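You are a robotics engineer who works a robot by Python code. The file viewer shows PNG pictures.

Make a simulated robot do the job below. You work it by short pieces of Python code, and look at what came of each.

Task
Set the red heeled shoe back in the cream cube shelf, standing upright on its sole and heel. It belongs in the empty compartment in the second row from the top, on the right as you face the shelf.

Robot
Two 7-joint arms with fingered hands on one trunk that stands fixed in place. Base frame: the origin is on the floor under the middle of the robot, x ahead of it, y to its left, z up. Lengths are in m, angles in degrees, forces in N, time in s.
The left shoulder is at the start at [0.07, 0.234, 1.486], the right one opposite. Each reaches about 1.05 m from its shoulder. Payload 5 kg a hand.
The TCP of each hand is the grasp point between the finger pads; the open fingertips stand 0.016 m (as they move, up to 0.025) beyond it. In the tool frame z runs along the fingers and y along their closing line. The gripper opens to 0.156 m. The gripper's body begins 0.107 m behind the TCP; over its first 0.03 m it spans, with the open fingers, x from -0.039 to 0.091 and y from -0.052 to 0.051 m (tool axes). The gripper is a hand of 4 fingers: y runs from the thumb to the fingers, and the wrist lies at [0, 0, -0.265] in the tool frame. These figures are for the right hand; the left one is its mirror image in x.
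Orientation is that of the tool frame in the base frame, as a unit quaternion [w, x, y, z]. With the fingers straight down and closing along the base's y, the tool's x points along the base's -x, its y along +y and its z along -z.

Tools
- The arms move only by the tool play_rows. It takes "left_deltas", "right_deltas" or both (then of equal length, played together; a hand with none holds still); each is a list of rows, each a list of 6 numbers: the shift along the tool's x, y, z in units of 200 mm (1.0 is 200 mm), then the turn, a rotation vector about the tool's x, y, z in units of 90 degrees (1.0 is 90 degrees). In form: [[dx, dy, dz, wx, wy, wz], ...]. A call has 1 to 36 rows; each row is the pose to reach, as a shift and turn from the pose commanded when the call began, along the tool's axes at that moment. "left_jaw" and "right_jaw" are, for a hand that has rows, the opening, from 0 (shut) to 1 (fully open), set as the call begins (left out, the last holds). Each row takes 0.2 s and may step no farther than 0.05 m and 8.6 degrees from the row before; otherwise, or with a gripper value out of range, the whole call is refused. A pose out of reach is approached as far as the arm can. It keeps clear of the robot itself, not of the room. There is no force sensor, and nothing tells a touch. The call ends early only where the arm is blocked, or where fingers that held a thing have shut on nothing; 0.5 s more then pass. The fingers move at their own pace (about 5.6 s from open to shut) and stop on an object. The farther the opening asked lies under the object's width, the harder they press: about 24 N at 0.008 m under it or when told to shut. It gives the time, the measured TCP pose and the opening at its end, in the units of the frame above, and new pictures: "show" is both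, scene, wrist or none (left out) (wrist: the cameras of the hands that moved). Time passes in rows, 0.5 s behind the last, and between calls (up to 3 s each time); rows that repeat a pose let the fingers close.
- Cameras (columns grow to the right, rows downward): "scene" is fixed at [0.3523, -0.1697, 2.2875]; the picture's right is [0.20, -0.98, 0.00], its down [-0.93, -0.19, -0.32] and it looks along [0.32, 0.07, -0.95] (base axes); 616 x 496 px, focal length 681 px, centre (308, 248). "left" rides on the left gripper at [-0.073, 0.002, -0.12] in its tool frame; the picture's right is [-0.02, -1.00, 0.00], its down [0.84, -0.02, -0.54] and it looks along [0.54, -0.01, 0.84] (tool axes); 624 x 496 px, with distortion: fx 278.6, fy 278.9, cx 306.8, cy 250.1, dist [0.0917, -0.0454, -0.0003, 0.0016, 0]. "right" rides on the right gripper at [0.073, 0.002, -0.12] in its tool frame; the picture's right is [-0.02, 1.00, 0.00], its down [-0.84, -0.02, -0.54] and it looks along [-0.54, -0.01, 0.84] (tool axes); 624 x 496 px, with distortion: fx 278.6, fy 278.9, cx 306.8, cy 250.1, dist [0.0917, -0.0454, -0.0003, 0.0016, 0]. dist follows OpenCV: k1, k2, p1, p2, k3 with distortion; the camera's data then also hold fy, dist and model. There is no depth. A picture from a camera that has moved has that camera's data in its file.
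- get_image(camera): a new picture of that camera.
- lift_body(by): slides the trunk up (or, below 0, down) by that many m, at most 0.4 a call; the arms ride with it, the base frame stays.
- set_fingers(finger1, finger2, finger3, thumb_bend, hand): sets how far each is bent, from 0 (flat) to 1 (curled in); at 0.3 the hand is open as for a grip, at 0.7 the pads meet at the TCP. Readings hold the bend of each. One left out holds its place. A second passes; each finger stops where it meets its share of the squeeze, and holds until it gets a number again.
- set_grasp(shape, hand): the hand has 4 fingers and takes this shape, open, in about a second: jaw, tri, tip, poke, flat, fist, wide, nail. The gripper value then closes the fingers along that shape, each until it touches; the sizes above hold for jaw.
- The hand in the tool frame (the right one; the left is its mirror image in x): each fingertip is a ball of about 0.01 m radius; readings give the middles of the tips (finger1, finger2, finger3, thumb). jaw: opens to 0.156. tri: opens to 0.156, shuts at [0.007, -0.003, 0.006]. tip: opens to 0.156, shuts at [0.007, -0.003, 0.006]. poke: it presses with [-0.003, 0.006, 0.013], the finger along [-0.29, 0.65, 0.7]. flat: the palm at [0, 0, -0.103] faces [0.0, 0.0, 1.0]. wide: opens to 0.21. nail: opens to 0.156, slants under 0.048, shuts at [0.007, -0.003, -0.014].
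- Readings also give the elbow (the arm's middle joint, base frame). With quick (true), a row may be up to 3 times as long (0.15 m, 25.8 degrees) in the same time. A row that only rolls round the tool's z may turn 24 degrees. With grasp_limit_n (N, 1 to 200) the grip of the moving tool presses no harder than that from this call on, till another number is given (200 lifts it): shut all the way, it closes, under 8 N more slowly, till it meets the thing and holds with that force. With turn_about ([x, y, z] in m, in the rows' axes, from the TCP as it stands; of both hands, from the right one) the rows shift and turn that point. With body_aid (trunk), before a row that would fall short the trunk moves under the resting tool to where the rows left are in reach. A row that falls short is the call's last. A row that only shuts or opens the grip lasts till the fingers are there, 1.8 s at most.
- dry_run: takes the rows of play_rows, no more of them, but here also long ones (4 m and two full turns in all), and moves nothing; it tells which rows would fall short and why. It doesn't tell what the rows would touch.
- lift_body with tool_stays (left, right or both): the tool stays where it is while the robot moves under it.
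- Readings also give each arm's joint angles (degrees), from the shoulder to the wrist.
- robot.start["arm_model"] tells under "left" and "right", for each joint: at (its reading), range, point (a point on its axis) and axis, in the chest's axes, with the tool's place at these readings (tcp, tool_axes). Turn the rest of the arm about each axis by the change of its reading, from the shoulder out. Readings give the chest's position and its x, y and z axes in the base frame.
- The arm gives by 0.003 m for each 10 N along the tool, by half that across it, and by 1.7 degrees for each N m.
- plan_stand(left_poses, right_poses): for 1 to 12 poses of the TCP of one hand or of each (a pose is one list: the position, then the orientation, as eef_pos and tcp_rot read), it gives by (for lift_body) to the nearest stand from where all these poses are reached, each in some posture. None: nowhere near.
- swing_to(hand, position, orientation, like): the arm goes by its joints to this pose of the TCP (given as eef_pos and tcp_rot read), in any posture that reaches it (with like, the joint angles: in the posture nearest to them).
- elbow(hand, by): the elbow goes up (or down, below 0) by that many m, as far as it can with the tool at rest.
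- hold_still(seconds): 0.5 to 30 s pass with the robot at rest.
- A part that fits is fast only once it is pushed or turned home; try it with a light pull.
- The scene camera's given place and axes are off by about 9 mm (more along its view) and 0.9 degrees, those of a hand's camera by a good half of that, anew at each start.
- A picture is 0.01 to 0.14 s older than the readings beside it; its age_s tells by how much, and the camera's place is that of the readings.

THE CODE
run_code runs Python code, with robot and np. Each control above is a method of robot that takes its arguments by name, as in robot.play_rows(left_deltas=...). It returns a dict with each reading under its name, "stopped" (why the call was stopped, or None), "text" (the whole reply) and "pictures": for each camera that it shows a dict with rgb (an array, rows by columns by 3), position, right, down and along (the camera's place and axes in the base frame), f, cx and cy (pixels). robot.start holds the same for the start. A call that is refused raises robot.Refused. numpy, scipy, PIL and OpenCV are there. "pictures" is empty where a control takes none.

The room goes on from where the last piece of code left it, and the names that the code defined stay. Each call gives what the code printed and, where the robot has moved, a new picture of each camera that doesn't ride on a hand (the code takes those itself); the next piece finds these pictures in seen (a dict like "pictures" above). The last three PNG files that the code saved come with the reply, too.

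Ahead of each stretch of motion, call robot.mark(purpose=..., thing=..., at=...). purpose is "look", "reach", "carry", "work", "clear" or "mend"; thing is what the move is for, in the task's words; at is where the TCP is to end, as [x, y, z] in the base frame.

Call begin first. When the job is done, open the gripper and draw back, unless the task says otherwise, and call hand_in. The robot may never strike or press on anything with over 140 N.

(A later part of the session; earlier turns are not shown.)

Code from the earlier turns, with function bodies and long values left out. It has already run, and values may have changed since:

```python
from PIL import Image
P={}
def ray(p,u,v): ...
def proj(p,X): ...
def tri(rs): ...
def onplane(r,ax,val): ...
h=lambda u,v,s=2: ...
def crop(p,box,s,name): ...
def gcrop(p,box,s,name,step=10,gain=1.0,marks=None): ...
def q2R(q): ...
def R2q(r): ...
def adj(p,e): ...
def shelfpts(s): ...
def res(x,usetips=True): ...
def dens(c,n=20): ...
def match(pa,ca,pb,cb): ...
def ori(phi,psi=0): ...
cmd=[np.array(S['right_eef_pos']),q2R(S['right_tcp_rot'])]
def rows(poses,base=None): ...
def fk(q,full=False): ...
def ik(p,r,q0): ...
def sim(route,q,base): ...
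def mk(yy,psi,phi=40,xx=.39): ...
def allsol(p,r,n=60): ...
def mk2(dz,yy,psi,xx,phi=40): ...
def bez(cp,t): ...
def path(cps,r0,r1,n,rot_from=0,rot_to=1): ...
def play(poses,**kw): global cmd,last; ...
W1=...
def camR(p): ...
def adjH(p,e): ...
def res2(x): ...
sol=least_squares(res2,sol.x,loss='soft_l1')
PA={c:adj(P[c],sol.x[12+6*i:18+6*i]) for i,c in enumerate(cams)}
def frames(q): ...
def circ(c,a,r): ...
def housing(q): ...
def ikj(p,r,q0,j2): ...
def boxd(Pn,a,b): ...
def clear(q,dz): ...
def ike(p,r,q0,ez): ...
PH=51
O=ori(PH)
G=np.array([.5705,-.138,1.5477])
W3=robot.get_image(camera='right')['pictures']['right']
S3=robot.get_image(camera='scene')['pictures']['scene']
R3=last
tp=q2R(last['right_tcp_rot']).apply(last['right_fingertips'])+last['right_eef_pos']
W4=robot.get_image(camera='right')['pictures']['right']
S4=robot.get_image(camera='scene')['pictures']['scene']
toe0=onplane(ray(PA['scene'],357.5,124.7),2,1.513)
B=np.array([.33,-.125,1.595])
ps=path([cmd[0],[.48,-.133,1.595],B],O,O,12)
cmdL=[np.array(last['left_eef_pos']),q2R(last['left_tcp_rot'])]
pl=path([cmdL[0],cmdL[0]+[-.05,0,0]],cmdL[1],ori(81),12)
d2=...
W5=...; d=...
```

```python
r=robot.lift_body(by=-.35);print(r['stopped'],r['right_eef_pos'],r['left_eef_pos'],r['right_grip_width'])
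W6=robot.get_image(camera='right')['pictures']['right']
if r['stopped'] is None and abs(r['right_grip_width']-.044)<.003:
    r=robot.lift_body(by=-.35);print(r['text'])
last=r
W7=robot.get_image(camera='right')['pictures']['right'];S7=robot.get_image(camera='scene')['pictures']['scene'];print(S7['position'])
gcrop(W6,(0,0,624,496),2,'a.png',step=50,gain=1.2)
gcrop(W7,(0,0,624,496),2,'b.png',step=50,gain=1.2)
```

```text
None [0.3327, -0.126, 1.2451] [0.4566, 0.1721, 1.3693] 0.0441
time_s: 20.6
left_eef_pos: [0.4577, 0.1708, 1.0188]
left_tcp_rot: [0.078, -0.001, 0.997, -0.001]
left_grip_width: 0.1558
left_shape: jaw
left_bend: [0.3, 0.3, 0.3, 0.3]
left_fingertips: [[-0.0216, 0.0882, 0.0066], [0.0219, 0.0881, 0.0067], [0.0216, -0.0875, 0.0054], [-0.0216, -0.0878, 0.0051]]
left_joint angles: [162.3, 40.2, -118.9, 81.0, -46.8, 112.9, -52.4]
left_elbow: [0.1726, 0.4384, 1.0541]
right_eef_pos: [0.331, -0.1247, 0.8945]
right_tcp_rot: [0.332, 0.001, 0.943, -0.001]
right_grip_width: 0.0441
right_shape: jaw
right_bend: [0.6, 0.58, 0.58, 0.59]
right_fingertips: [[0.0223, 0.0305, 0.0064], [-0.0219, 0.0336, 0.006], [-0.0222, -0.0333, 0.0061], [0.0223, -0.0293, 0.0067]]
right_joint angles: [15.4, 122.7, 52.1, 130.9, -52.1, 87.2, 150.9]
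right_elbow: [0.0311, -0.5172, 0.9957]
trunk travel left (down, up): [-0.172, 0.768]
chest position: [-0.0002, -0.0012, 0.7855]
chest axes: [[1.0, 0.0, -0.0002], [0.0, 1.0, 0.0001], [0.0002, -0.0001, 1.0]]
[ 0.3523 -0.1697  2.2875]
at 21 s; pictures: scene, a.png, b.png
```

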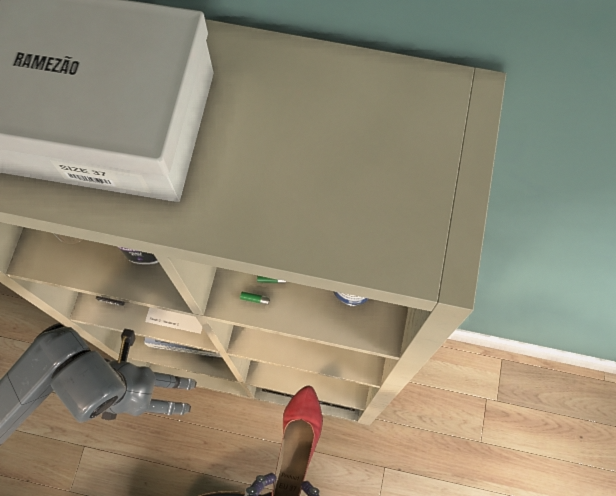

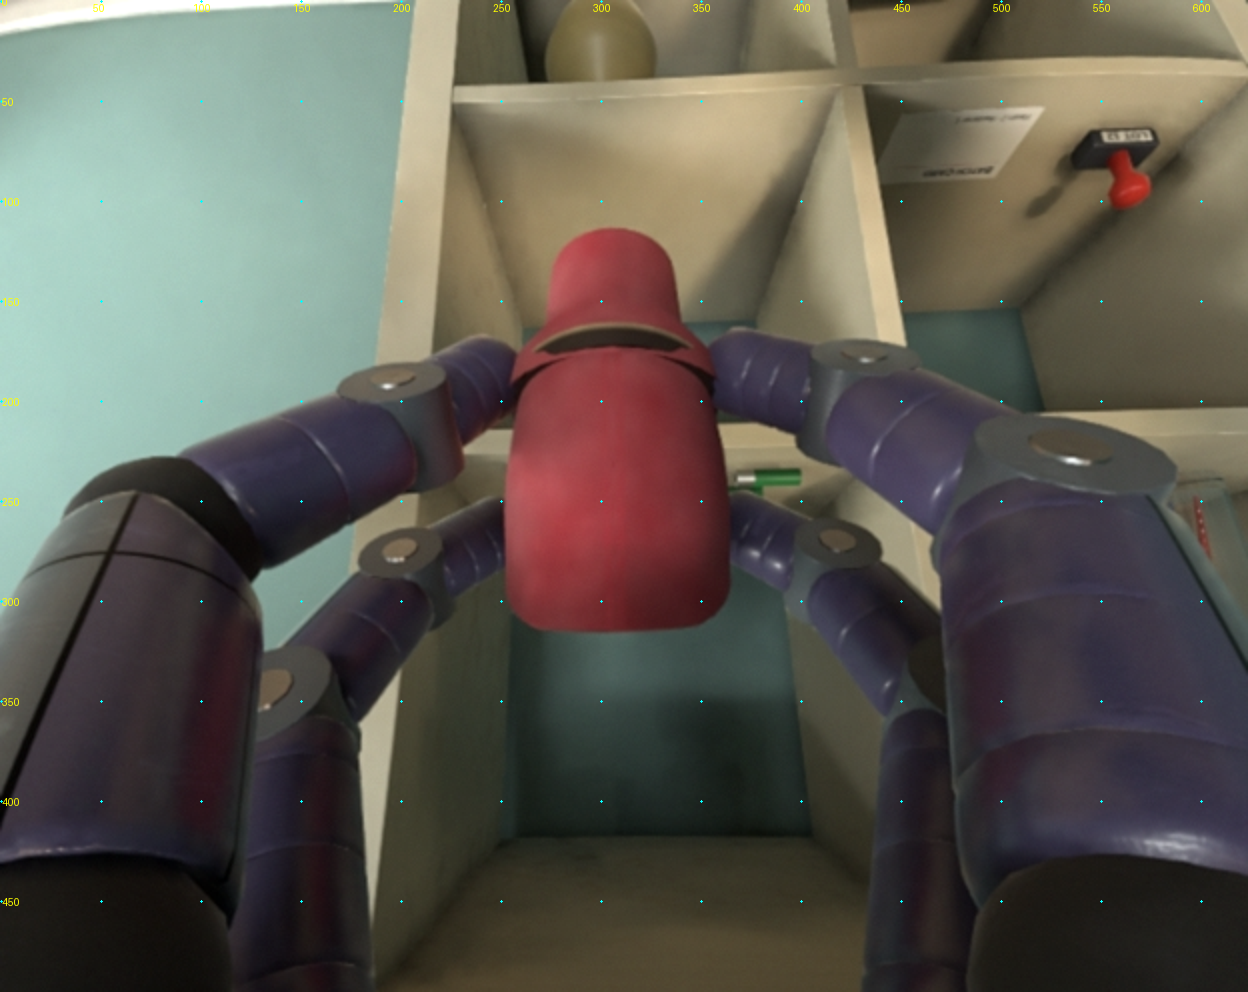

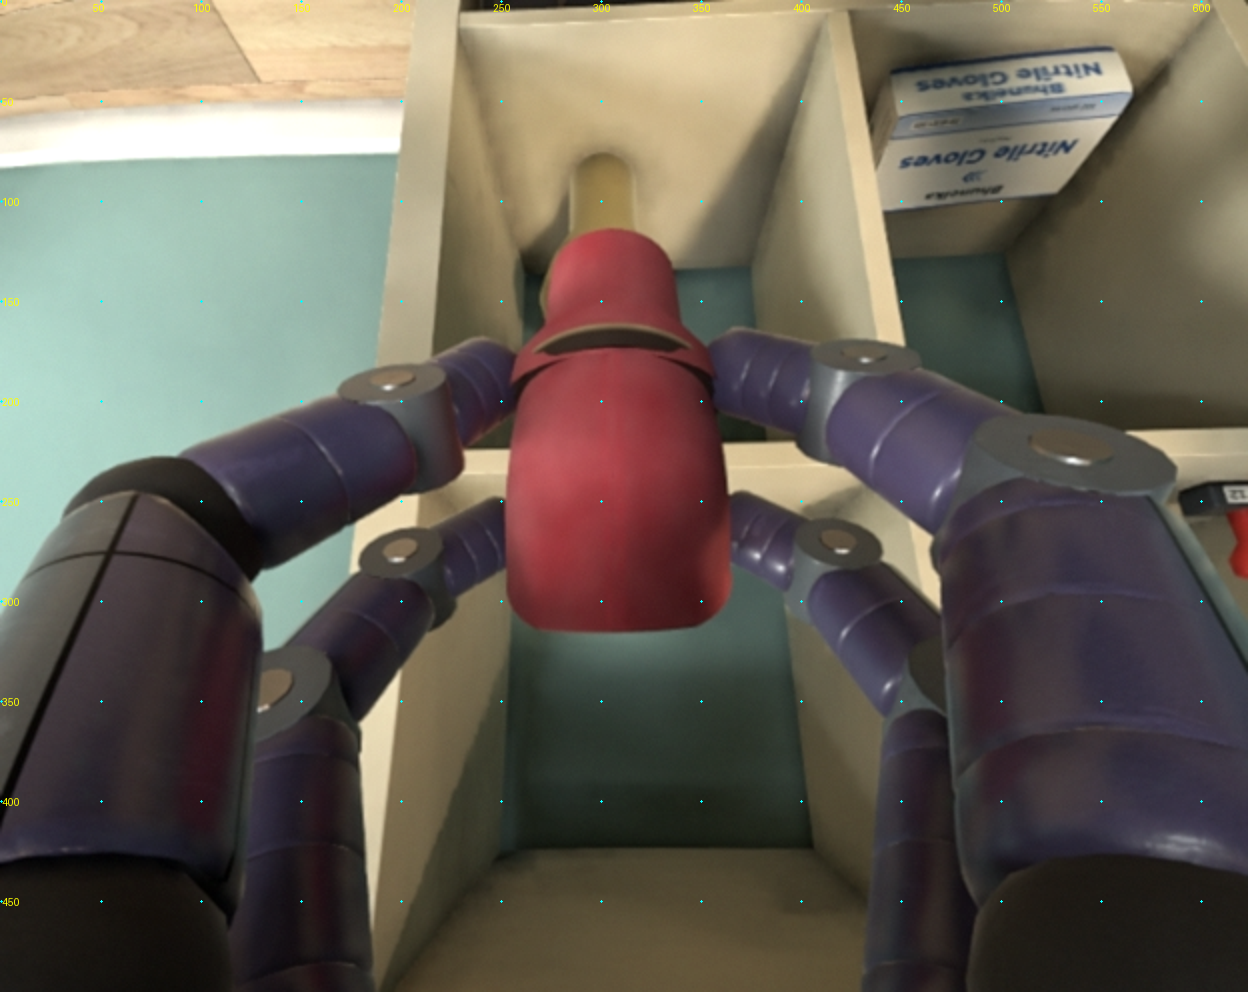

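```python
eH=sol.x[18:24]
ims=[]
for W in(W5,W7):
    gcrop(W,(200,200,420,260),6,'t.png',gain=1.1);ims.append(np.array(Image.open('t.png')))
Image.fromarray(np.concatenate(ims)).save('a.png')
for nm,W in(('W5',W5),('W7',W7)):
    for u in(243,380):
        g=W['rgb'][:,u-5:u+6].astype(float).mean((1,2));print(nm,u,np.round(g[224:242]))
print('W6 s2r',onplane(ray(adjH(W6,eH),226.5,50.5),0,.5815),onplane(ray(adjH(W6,eH),419,41.5),0,.5825),'back',onplane(ray(adjH(W6,eH),378,159.5),0,.913))
print('W7',onplane(ray(adjH(W7,eH),243,236.3),0,.5815),onplane(ray(adjH(W7,eH),380,233),0,.5825),'ceiling back',onplane(ray(adjH(W7,eH),330,424),0,.913))
print('W5',onplane(ray(adjH(W5,eH),243,234.3),0,.5815),onplane(ray(adjH(W5,eH),380,231),0,.5825))
d=np.array(last['right_eef_pos'])-R3['right_eef_pos']
gcrop(S7,(220,340,400,496),5,'b.png',gain=1.2,marks=proj(PA['scene'],toe0+d))
ims=[]
for W in(W3,W7):
    gcrop(W,(240,100,380,330),4,'t.png',gain=1.3);ims.append(np.array(Image.open('t.png')))
Image.fromarray(np.concatenate(ims,1)).save('c.png')
import os;os.remove('t.png')
```

```text
W5 243 [137. 136. 135. 134. 135. 134. 134. 134. 133. 135. 133. 122. 115. 114. 114. 115. 116. 116.]
W5 380 [91. 90. 90. 90. 90. 90. 92. 97. 96. 95. 96. 97. 97. 97. 97. 97. 97. 97.]
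W7 243 [ 82. 150. 168. 167. 167. 167. 168. 169. 169. 170. 171. 173. 174. 158. 151. 150. 147. 143.]
W7 380 [155. 156. 156. 157. 157. 157. 157. 157. 161. 169. 161. 158. 157. 157. 157. 156. 156. 157.]
W6 s2r [ 0.5815 -0.2681  0.794 ] [0.5825 0.0718 0.7933] back [0.913  0.0727 0.7951]
W7 [ 0.5815 -0.2229  0.7971] [ 0.5825 -0.0252  0.7972] ceiling back [ 0.913  -0.0953  1.1135]
W5 [ 0.5815 -0.2257  1.493 ] [ 0.5825 -0.0273  1.4931]
at 21 s; pictures: a.png, b.png, c.png
```

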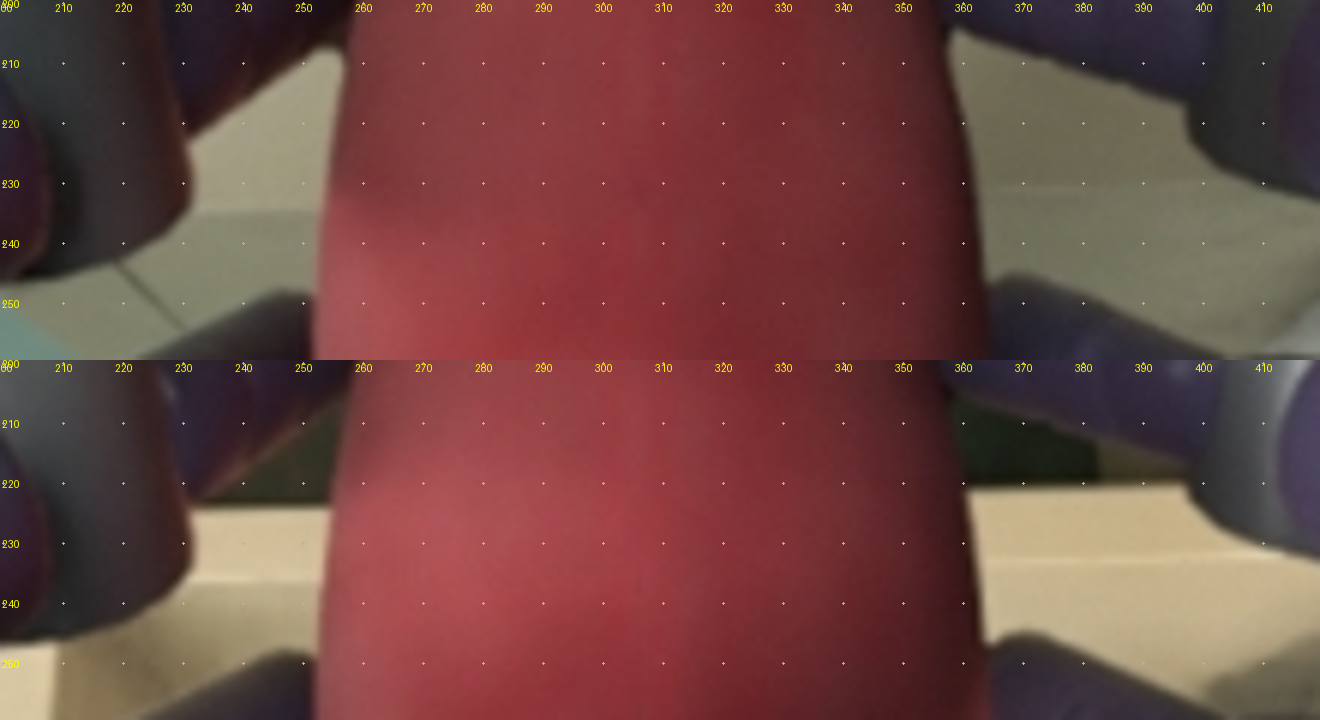

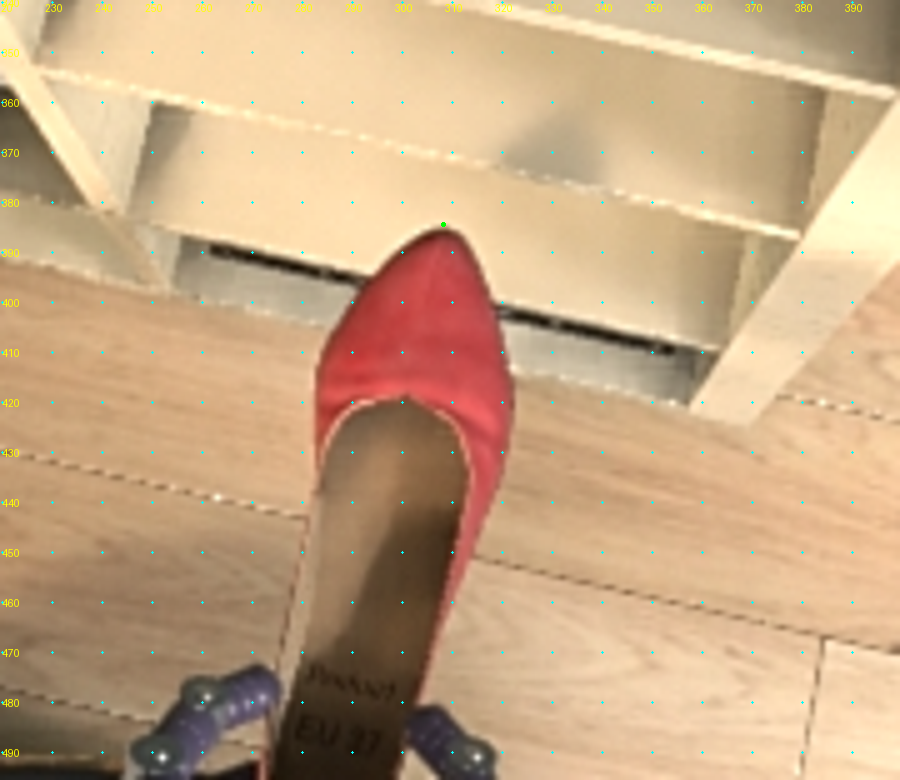

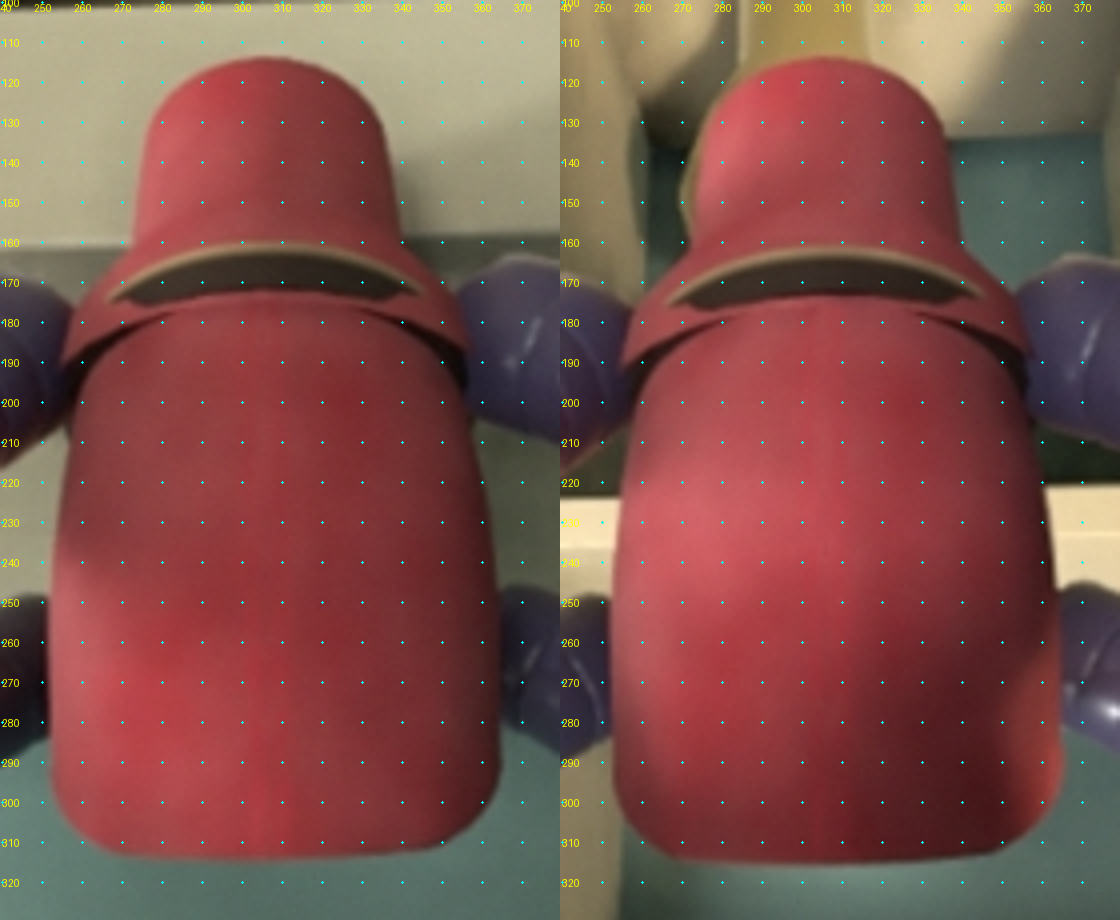

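```python
cmd=[cmd[0]-[0,0,.7],cmd[1]]
T=np.array([.642,-.12,.851]);O2=ori(50)
ps=path([cmd[0],[.55,-.122,.872],[.635,-.12,.874],[.642,-.12,.872],T+[0,0,.006]],O,O2,17,0,.6)
ps=ps[:-1]+[(T+[0,0,.004],O2),(T+[0,0,.0015],O2),(T,O2)]
print(np.array([p for p,_ in ps]))
qq=np.array(last['right_joint angles']);cl=[]
for p,rr in ps:
    qq,e=ik(p+[0,0,.7],rr,qq);cl.append(min(clear(qq,.7)[1:]))
print(np.array(cl))
d=robot.dry_run(right_deltas=rows(ps));print(d['text'])
if 'every row' in d['text'] and min(cl)>.02:
    robot.mark(purpose='carry',thing='red heeled shoe',at=[float(v) for v in T])
    r=play(ps)
    W8=robot.get_image(camera='right')['pictures']['right'];S8=robot.get_image(camera='scene')['pictures']['scene']
    gcrop(W8,(0,0,624,496),2,'a.png',step=50,gain=1.2)
    ims=[]
    for W in(W7,W8):
        gcrop(W,(240,90,380,330),4,'t.png',gain=1.3);ims.append(np.array(Image.open('t.png')))
    Image.fromarray(np.concatenate(ims,1)).save('c.png');os.remove('t.png')
```

```text
[[ 0.3327 -0.125   0.8947]
 [ 0.3408 -0.1249  0.8939]
 [ 0.3539 -0.1247  0.8926]
 [ 0.3716 -0.1244  0.8908]
 [ 0.3933 -0.1241  0.8887]
 [ 0.4184 -0.1237  0.8864]
 [ 0.4458 -0.1233  0.8841]
 [ 0.4748 -0.1229  0.8818]
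 [ 0.5043 -0.1224  0.8795]
 [ 0.5333 -0.1219  0.8775]
 [ 0.5608 -0.1215  0.8757]
 [ 0.5858 -0.121   0.8741]
 [ 0.6076 -0.1206  0.8724]
 [ 0.6253 -0.1203  0.8702]
 [ 0.6378 -0.1201  0.8664]
 [ 0.6419 -0.12    0.8597]
 [ 0.642  -0.12    0.855 ]
 [ 0.642  -0.12    0.8525]
 [ 0.642  -0.12    0.851 ]]
[0.324 0.317 0.304 0.287 0.266 0.242 0.216 0.188 0.16  0.132 0.106 0.082 0.061 0.044 0.032 0.028 0.029 0.03  0.03 ]
every row is in reach
right fingertips at the last pose, as now bent (base frame): [[0.63, -0.09, 0.831], [0.664, -0.086, 0.86], [0.664, -0.153, 0.86], [0.63, -0.149, 0.831]]
time_s: 24.8
left_eef_pos: [0.457, 0.1707, 1.0197]
left_tcp_rot: [0.078, -0.001, 0.997, -0.002]
left_grip_width: 0.1558
left_shape: jaw
left_bend: [0.3, 0.3, 0.3, 0.3]
left_fingertips: [[-0.0216, 0.0882, 0.0066], [0.0219, 0.0881, 0.0067], [0.0216, -0.0875, 0.0054], [-0.0216, -0.0878, 0.0051]]
left_joint angles: [162.3, 40.2, -118.9, 81.1, -46.8, 112.8, -52.3]
left_elbow: [0.1761, 0.4409, 1.054]
right_eef_pos: [0.6433, -0.1198, 0.8497]
right_tcp_rot: [0.341, 0.002, 0.94, -0.002]
right_grip_width: 0.0441
right_shape: jaw
right_bend: [0.6, 0.58, 0.58, 0.59]
right_fingertips: [[0.0223, 0.0305, 0.0064], [-0.0219, 0.0336, 0.006], [-0.0222, -0.0333, 0.0061], [0.0223, -0.0293, 0.0067]]
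right_joint angles: [-22.1, 140.0, 48.8, 102.1, -72.3, 65.3, 140.4]
right_elbow: [0.1969, -0.4439, 1.0447]
right joints allow a turn about the tool's z of: [30.0, -310.0]
trunk travel left (down, up): [-0.172, 0.768]
chest position: [-0.0, -0.0012, 0.7855]
chest axes: [[1.0, 0.0, -0.0004], [0.0, 1.0, 0.0], [0.0004, 0.0, 1.0]]
at 25 s; pictures: scene, a.png, c.png
```

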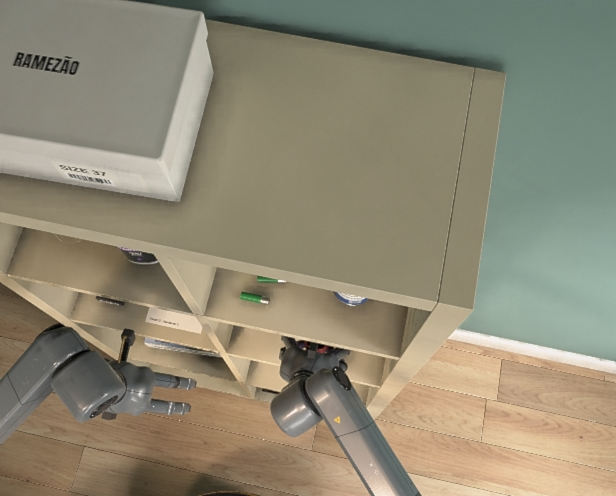

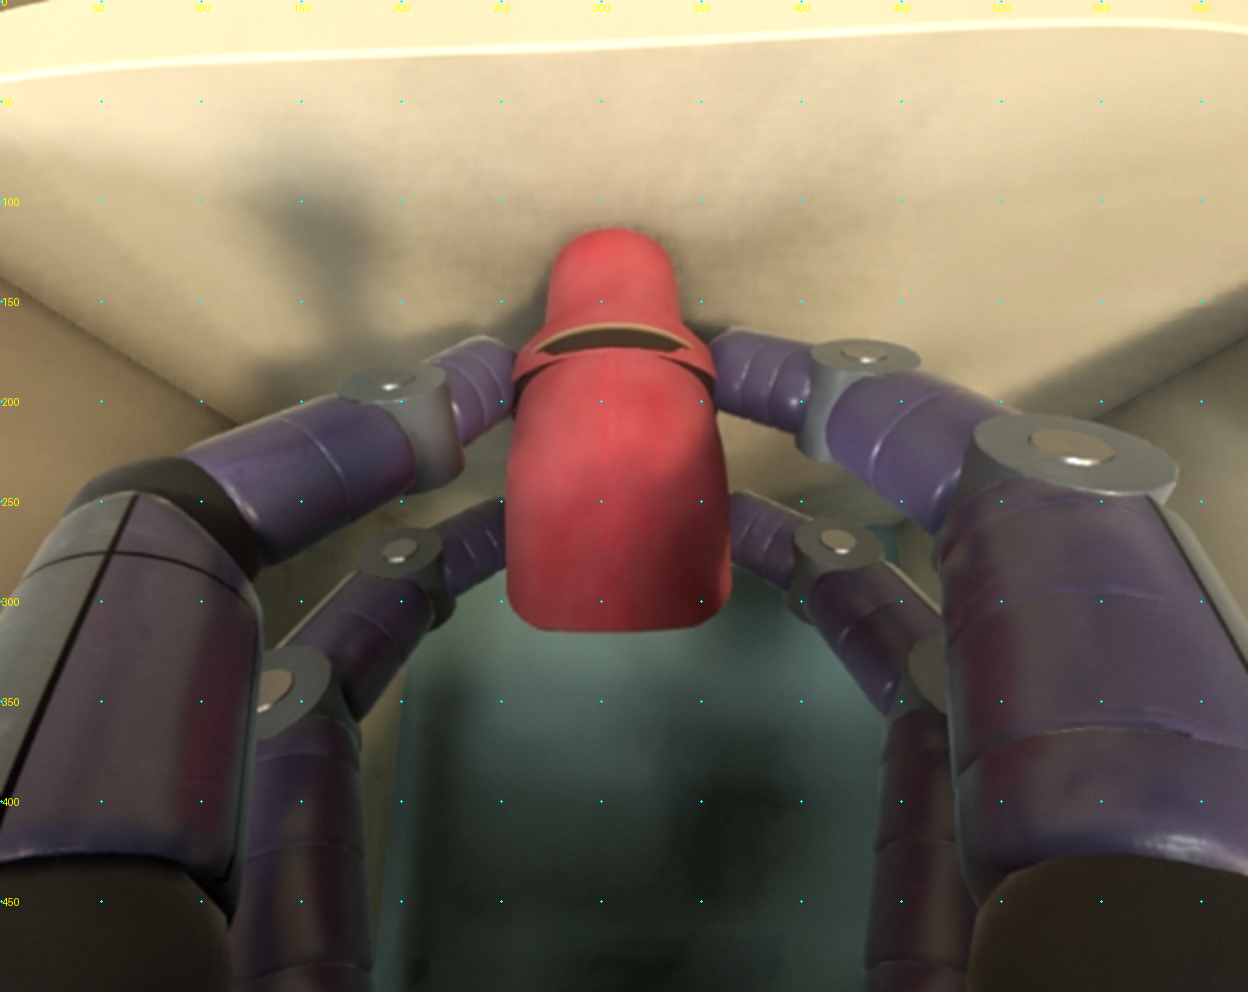

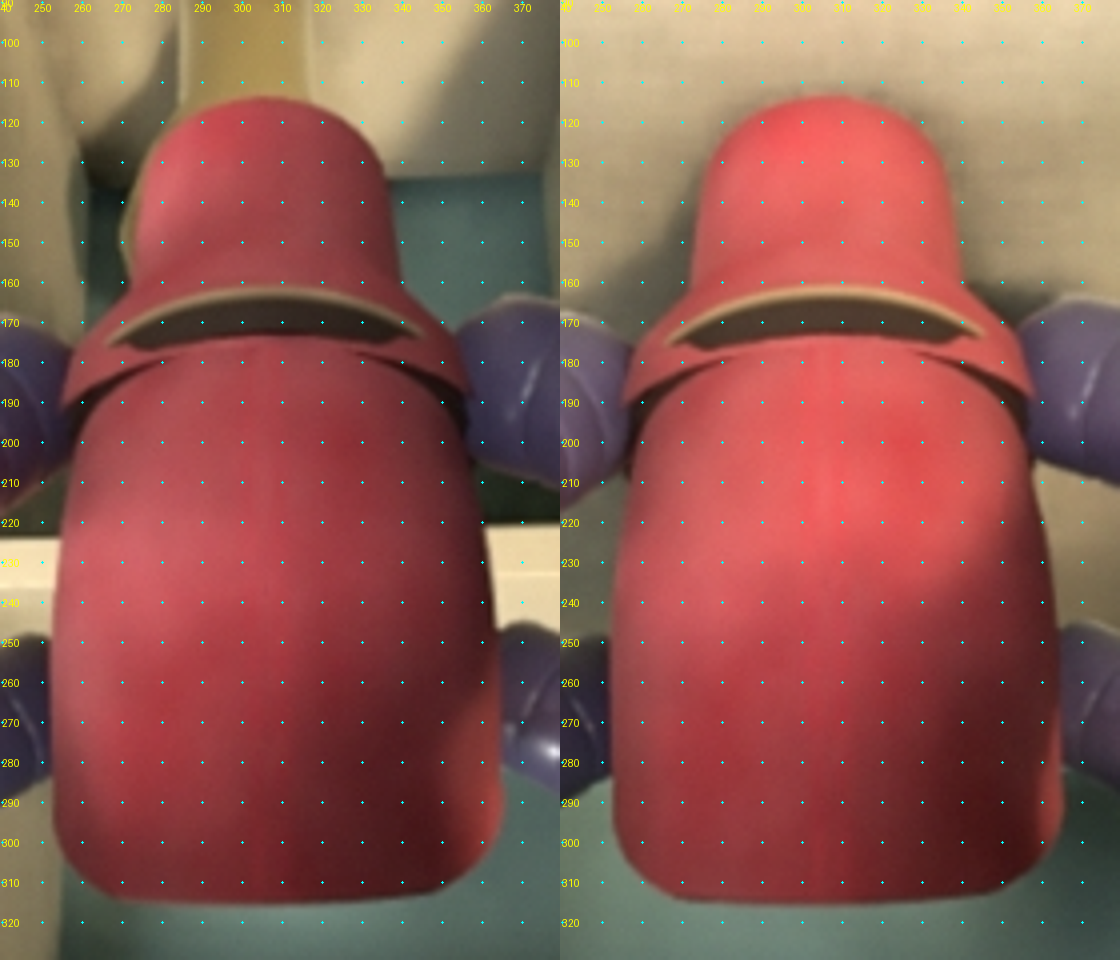

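```python
def edge2d(obs):
    A=[];b=[]
    for W,uv in obs:
        o,d=ray(adjH(W,eH),*uv);n=np.array([-d[2],d[0]]);n/=np.linalg.norm(n);A.append(n);b.append(n@o[[0,2]])
    s=np.linalg.lstsq(np.array(A),np.array(b),rcond=None)[0];return s,np.array(A)@s-b
print(np.round(W8['rgb'][16:30,300:311].astype(float).mean((1,2))))
print('floor edge',edge2d([(W8,(305,23)),(W7,(305,234.8)),(W6,(305,47.2))]))
print('top edge',edge2d([(W5,(305,232.8)),(W4,(305,115.3)),(W3,(305,160)),(W1,(305,130.5)),(P['right'],(436,249.3))]))
print('heel now',onplane(ray(adjH(W8,eH),306,113.5),0,.5459+last['right_eef_pos'][0]-R3['right_eef_pos'][0]),'heel at pickup',onplane(ray(adjH(W3,eH),306,113.5),0,.5459))
```

```text
[198. 198. 198. 203. 215. 224. 224. 213. 197. 183. 178. 177. 175. 175.]
floor edge (array([0.5812, 0.7971]), array([-0.0021, -0.0001,  0.0022]))
top edge (array([0.5851, 1.4924]), array([ 0.0006,  0.0005, -0.0005, -0.0006,  0.0001]))
heel now [ 0.6178 -0.118   0.8009] heel at pickup [ 0.5459 -0.1365  1.4969]
at 25 s; pictures: none, as the robot has not moved
```

```python
E=np.array([.47,-.15,.97])
ps=[(T,O2)]*5+path([T,[.56,-.12,.858],[.51,-.12,.89],E],O2,O2,11)
d=robot.dry_run(right_deltas=rows(ps));print(d['text'])
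if 'every row' in d['text']:
    robot.mark(purpose='clear',thing='red heeled shoe',at=[float(v) for v in E])
    r=play(ps,right_jaw=1.0)
    W9=robot.get_image(camera='right')['pictures']['right'];S9=robot.get_image(camera='scene')['pictures']['scene']
    sh=np.array([.6433,-.1198,.8497])-R3['right_eef_pos']
    m=proj(adjH(W9,eH),np.array([[.5459,-.1379,1.4961],[.5435,-.139,1.5833],toe0])+sh);print(m)
    Image.fromarray(W9['rgb'][::-1,::-1]).resize((1248,992),Image.LANCZOS).save('a.png')
    gcrop(W9,(240,120,420,290),6,'b.png',gain=1.3,marks=m)
```

```text
every row is in reach
right fingertips at the last pose, as now bent (base frame): [[0.458, -0.12, 0.95], [0.492, -0.116, 0.979], [0.492, -0.183, 0.979], [0.458, -0.179, 0.95]]
time_s: 30.1
left_eef_pos: [0.4567, 0.1708, 1.0196]
left_tcp_rot: [0.078, -0.001, 0.997, -0.001]
left_grip_width: 0.1558
left_shape: jaw
left_bend: [0.3, 0.3, 0.3, 0.3]
left_fingertips: [[-0.0216, 0.0882, 0.0066], [0.0219, 0.0881, 0.0067], [0.0216, -0.0875, 0.0054], [-0.0216, -0.0878, 0.0051]]
left_joint angles: [162.3, 40.2, -118.9, 81.1, -46.8, 112.9, -52.4]
left_elbow: [0.1708, 0.44, 1.0568]
right_eef_pos: [0.471, -0.1499, 0.9704]
right_tcp_rot: [0.343, 0.0, 0.939, 0.0]
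right_grip_width: 0.1552
right_shape: jaw
right_bend: [0.3, 0.3, 0.3, 0.3]
right_fingertips: [[0.0225, 0.0881, 0.0058], [-0.0221, 0.0877, 0.0061], [-0.0222, -0.0883, 0.0061], [0.0218, -0.0878, 0.0061]]
right_joint angles: [-1.9, 128.5, 54.6, 110.3, -62.3, 85.6, 138.5]
right_elbow: [0.097, -0.4917, 1.028]
right joints allow a turn about the tool's z of: [40.0, -310.0]
trunk travel left (down, up): [-0.172, 0.768]
chest position: [-0.0002, -0.0012, 0.7851]
chest axes: [[1.0, 0.0, -0.0001], [0.0, 1.0, 0.0001], [0.0001, -0.0001, 1.0]]
[[334.7004 138.5504]
 [337.0255 207.7207]
 [327.3975 227.294 ]]
at 30 s; pictures: scene, a.png, b.png
```

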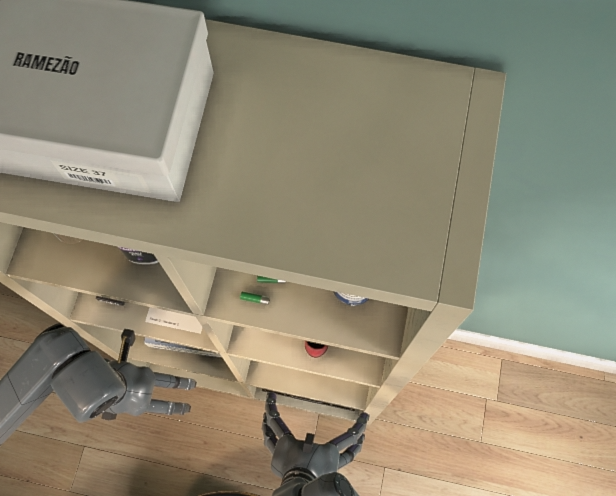

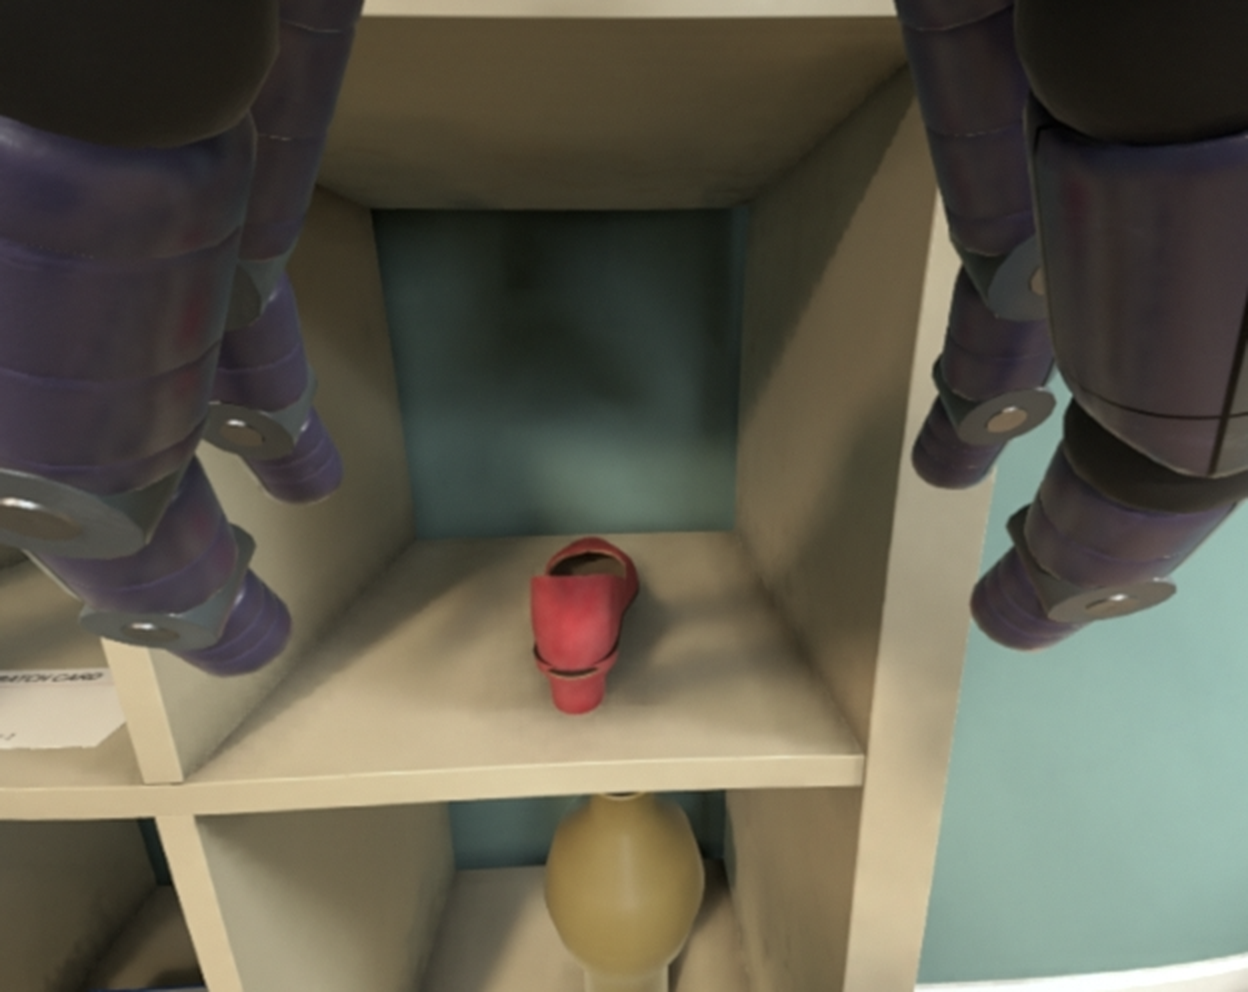

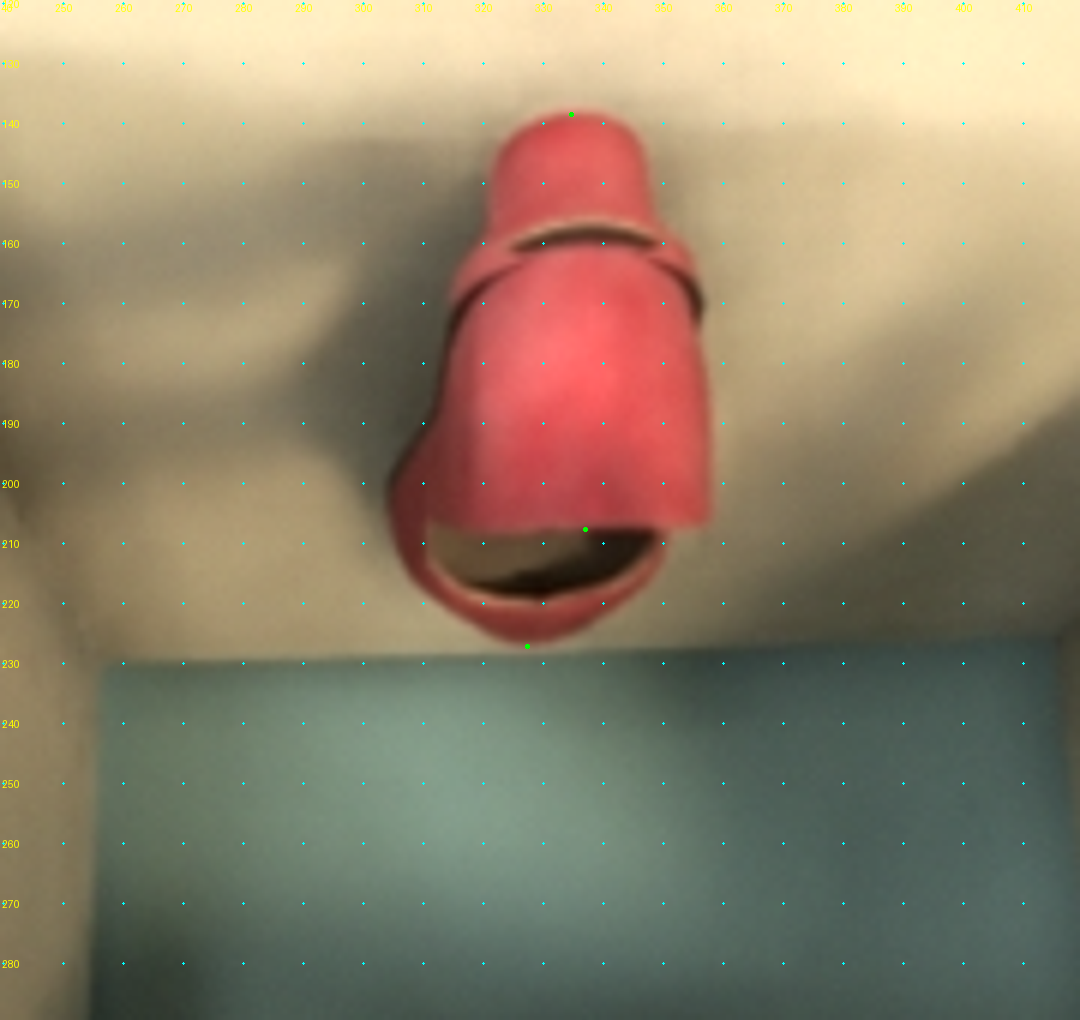

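Request:
hand_in()

```text
Handed in.
```

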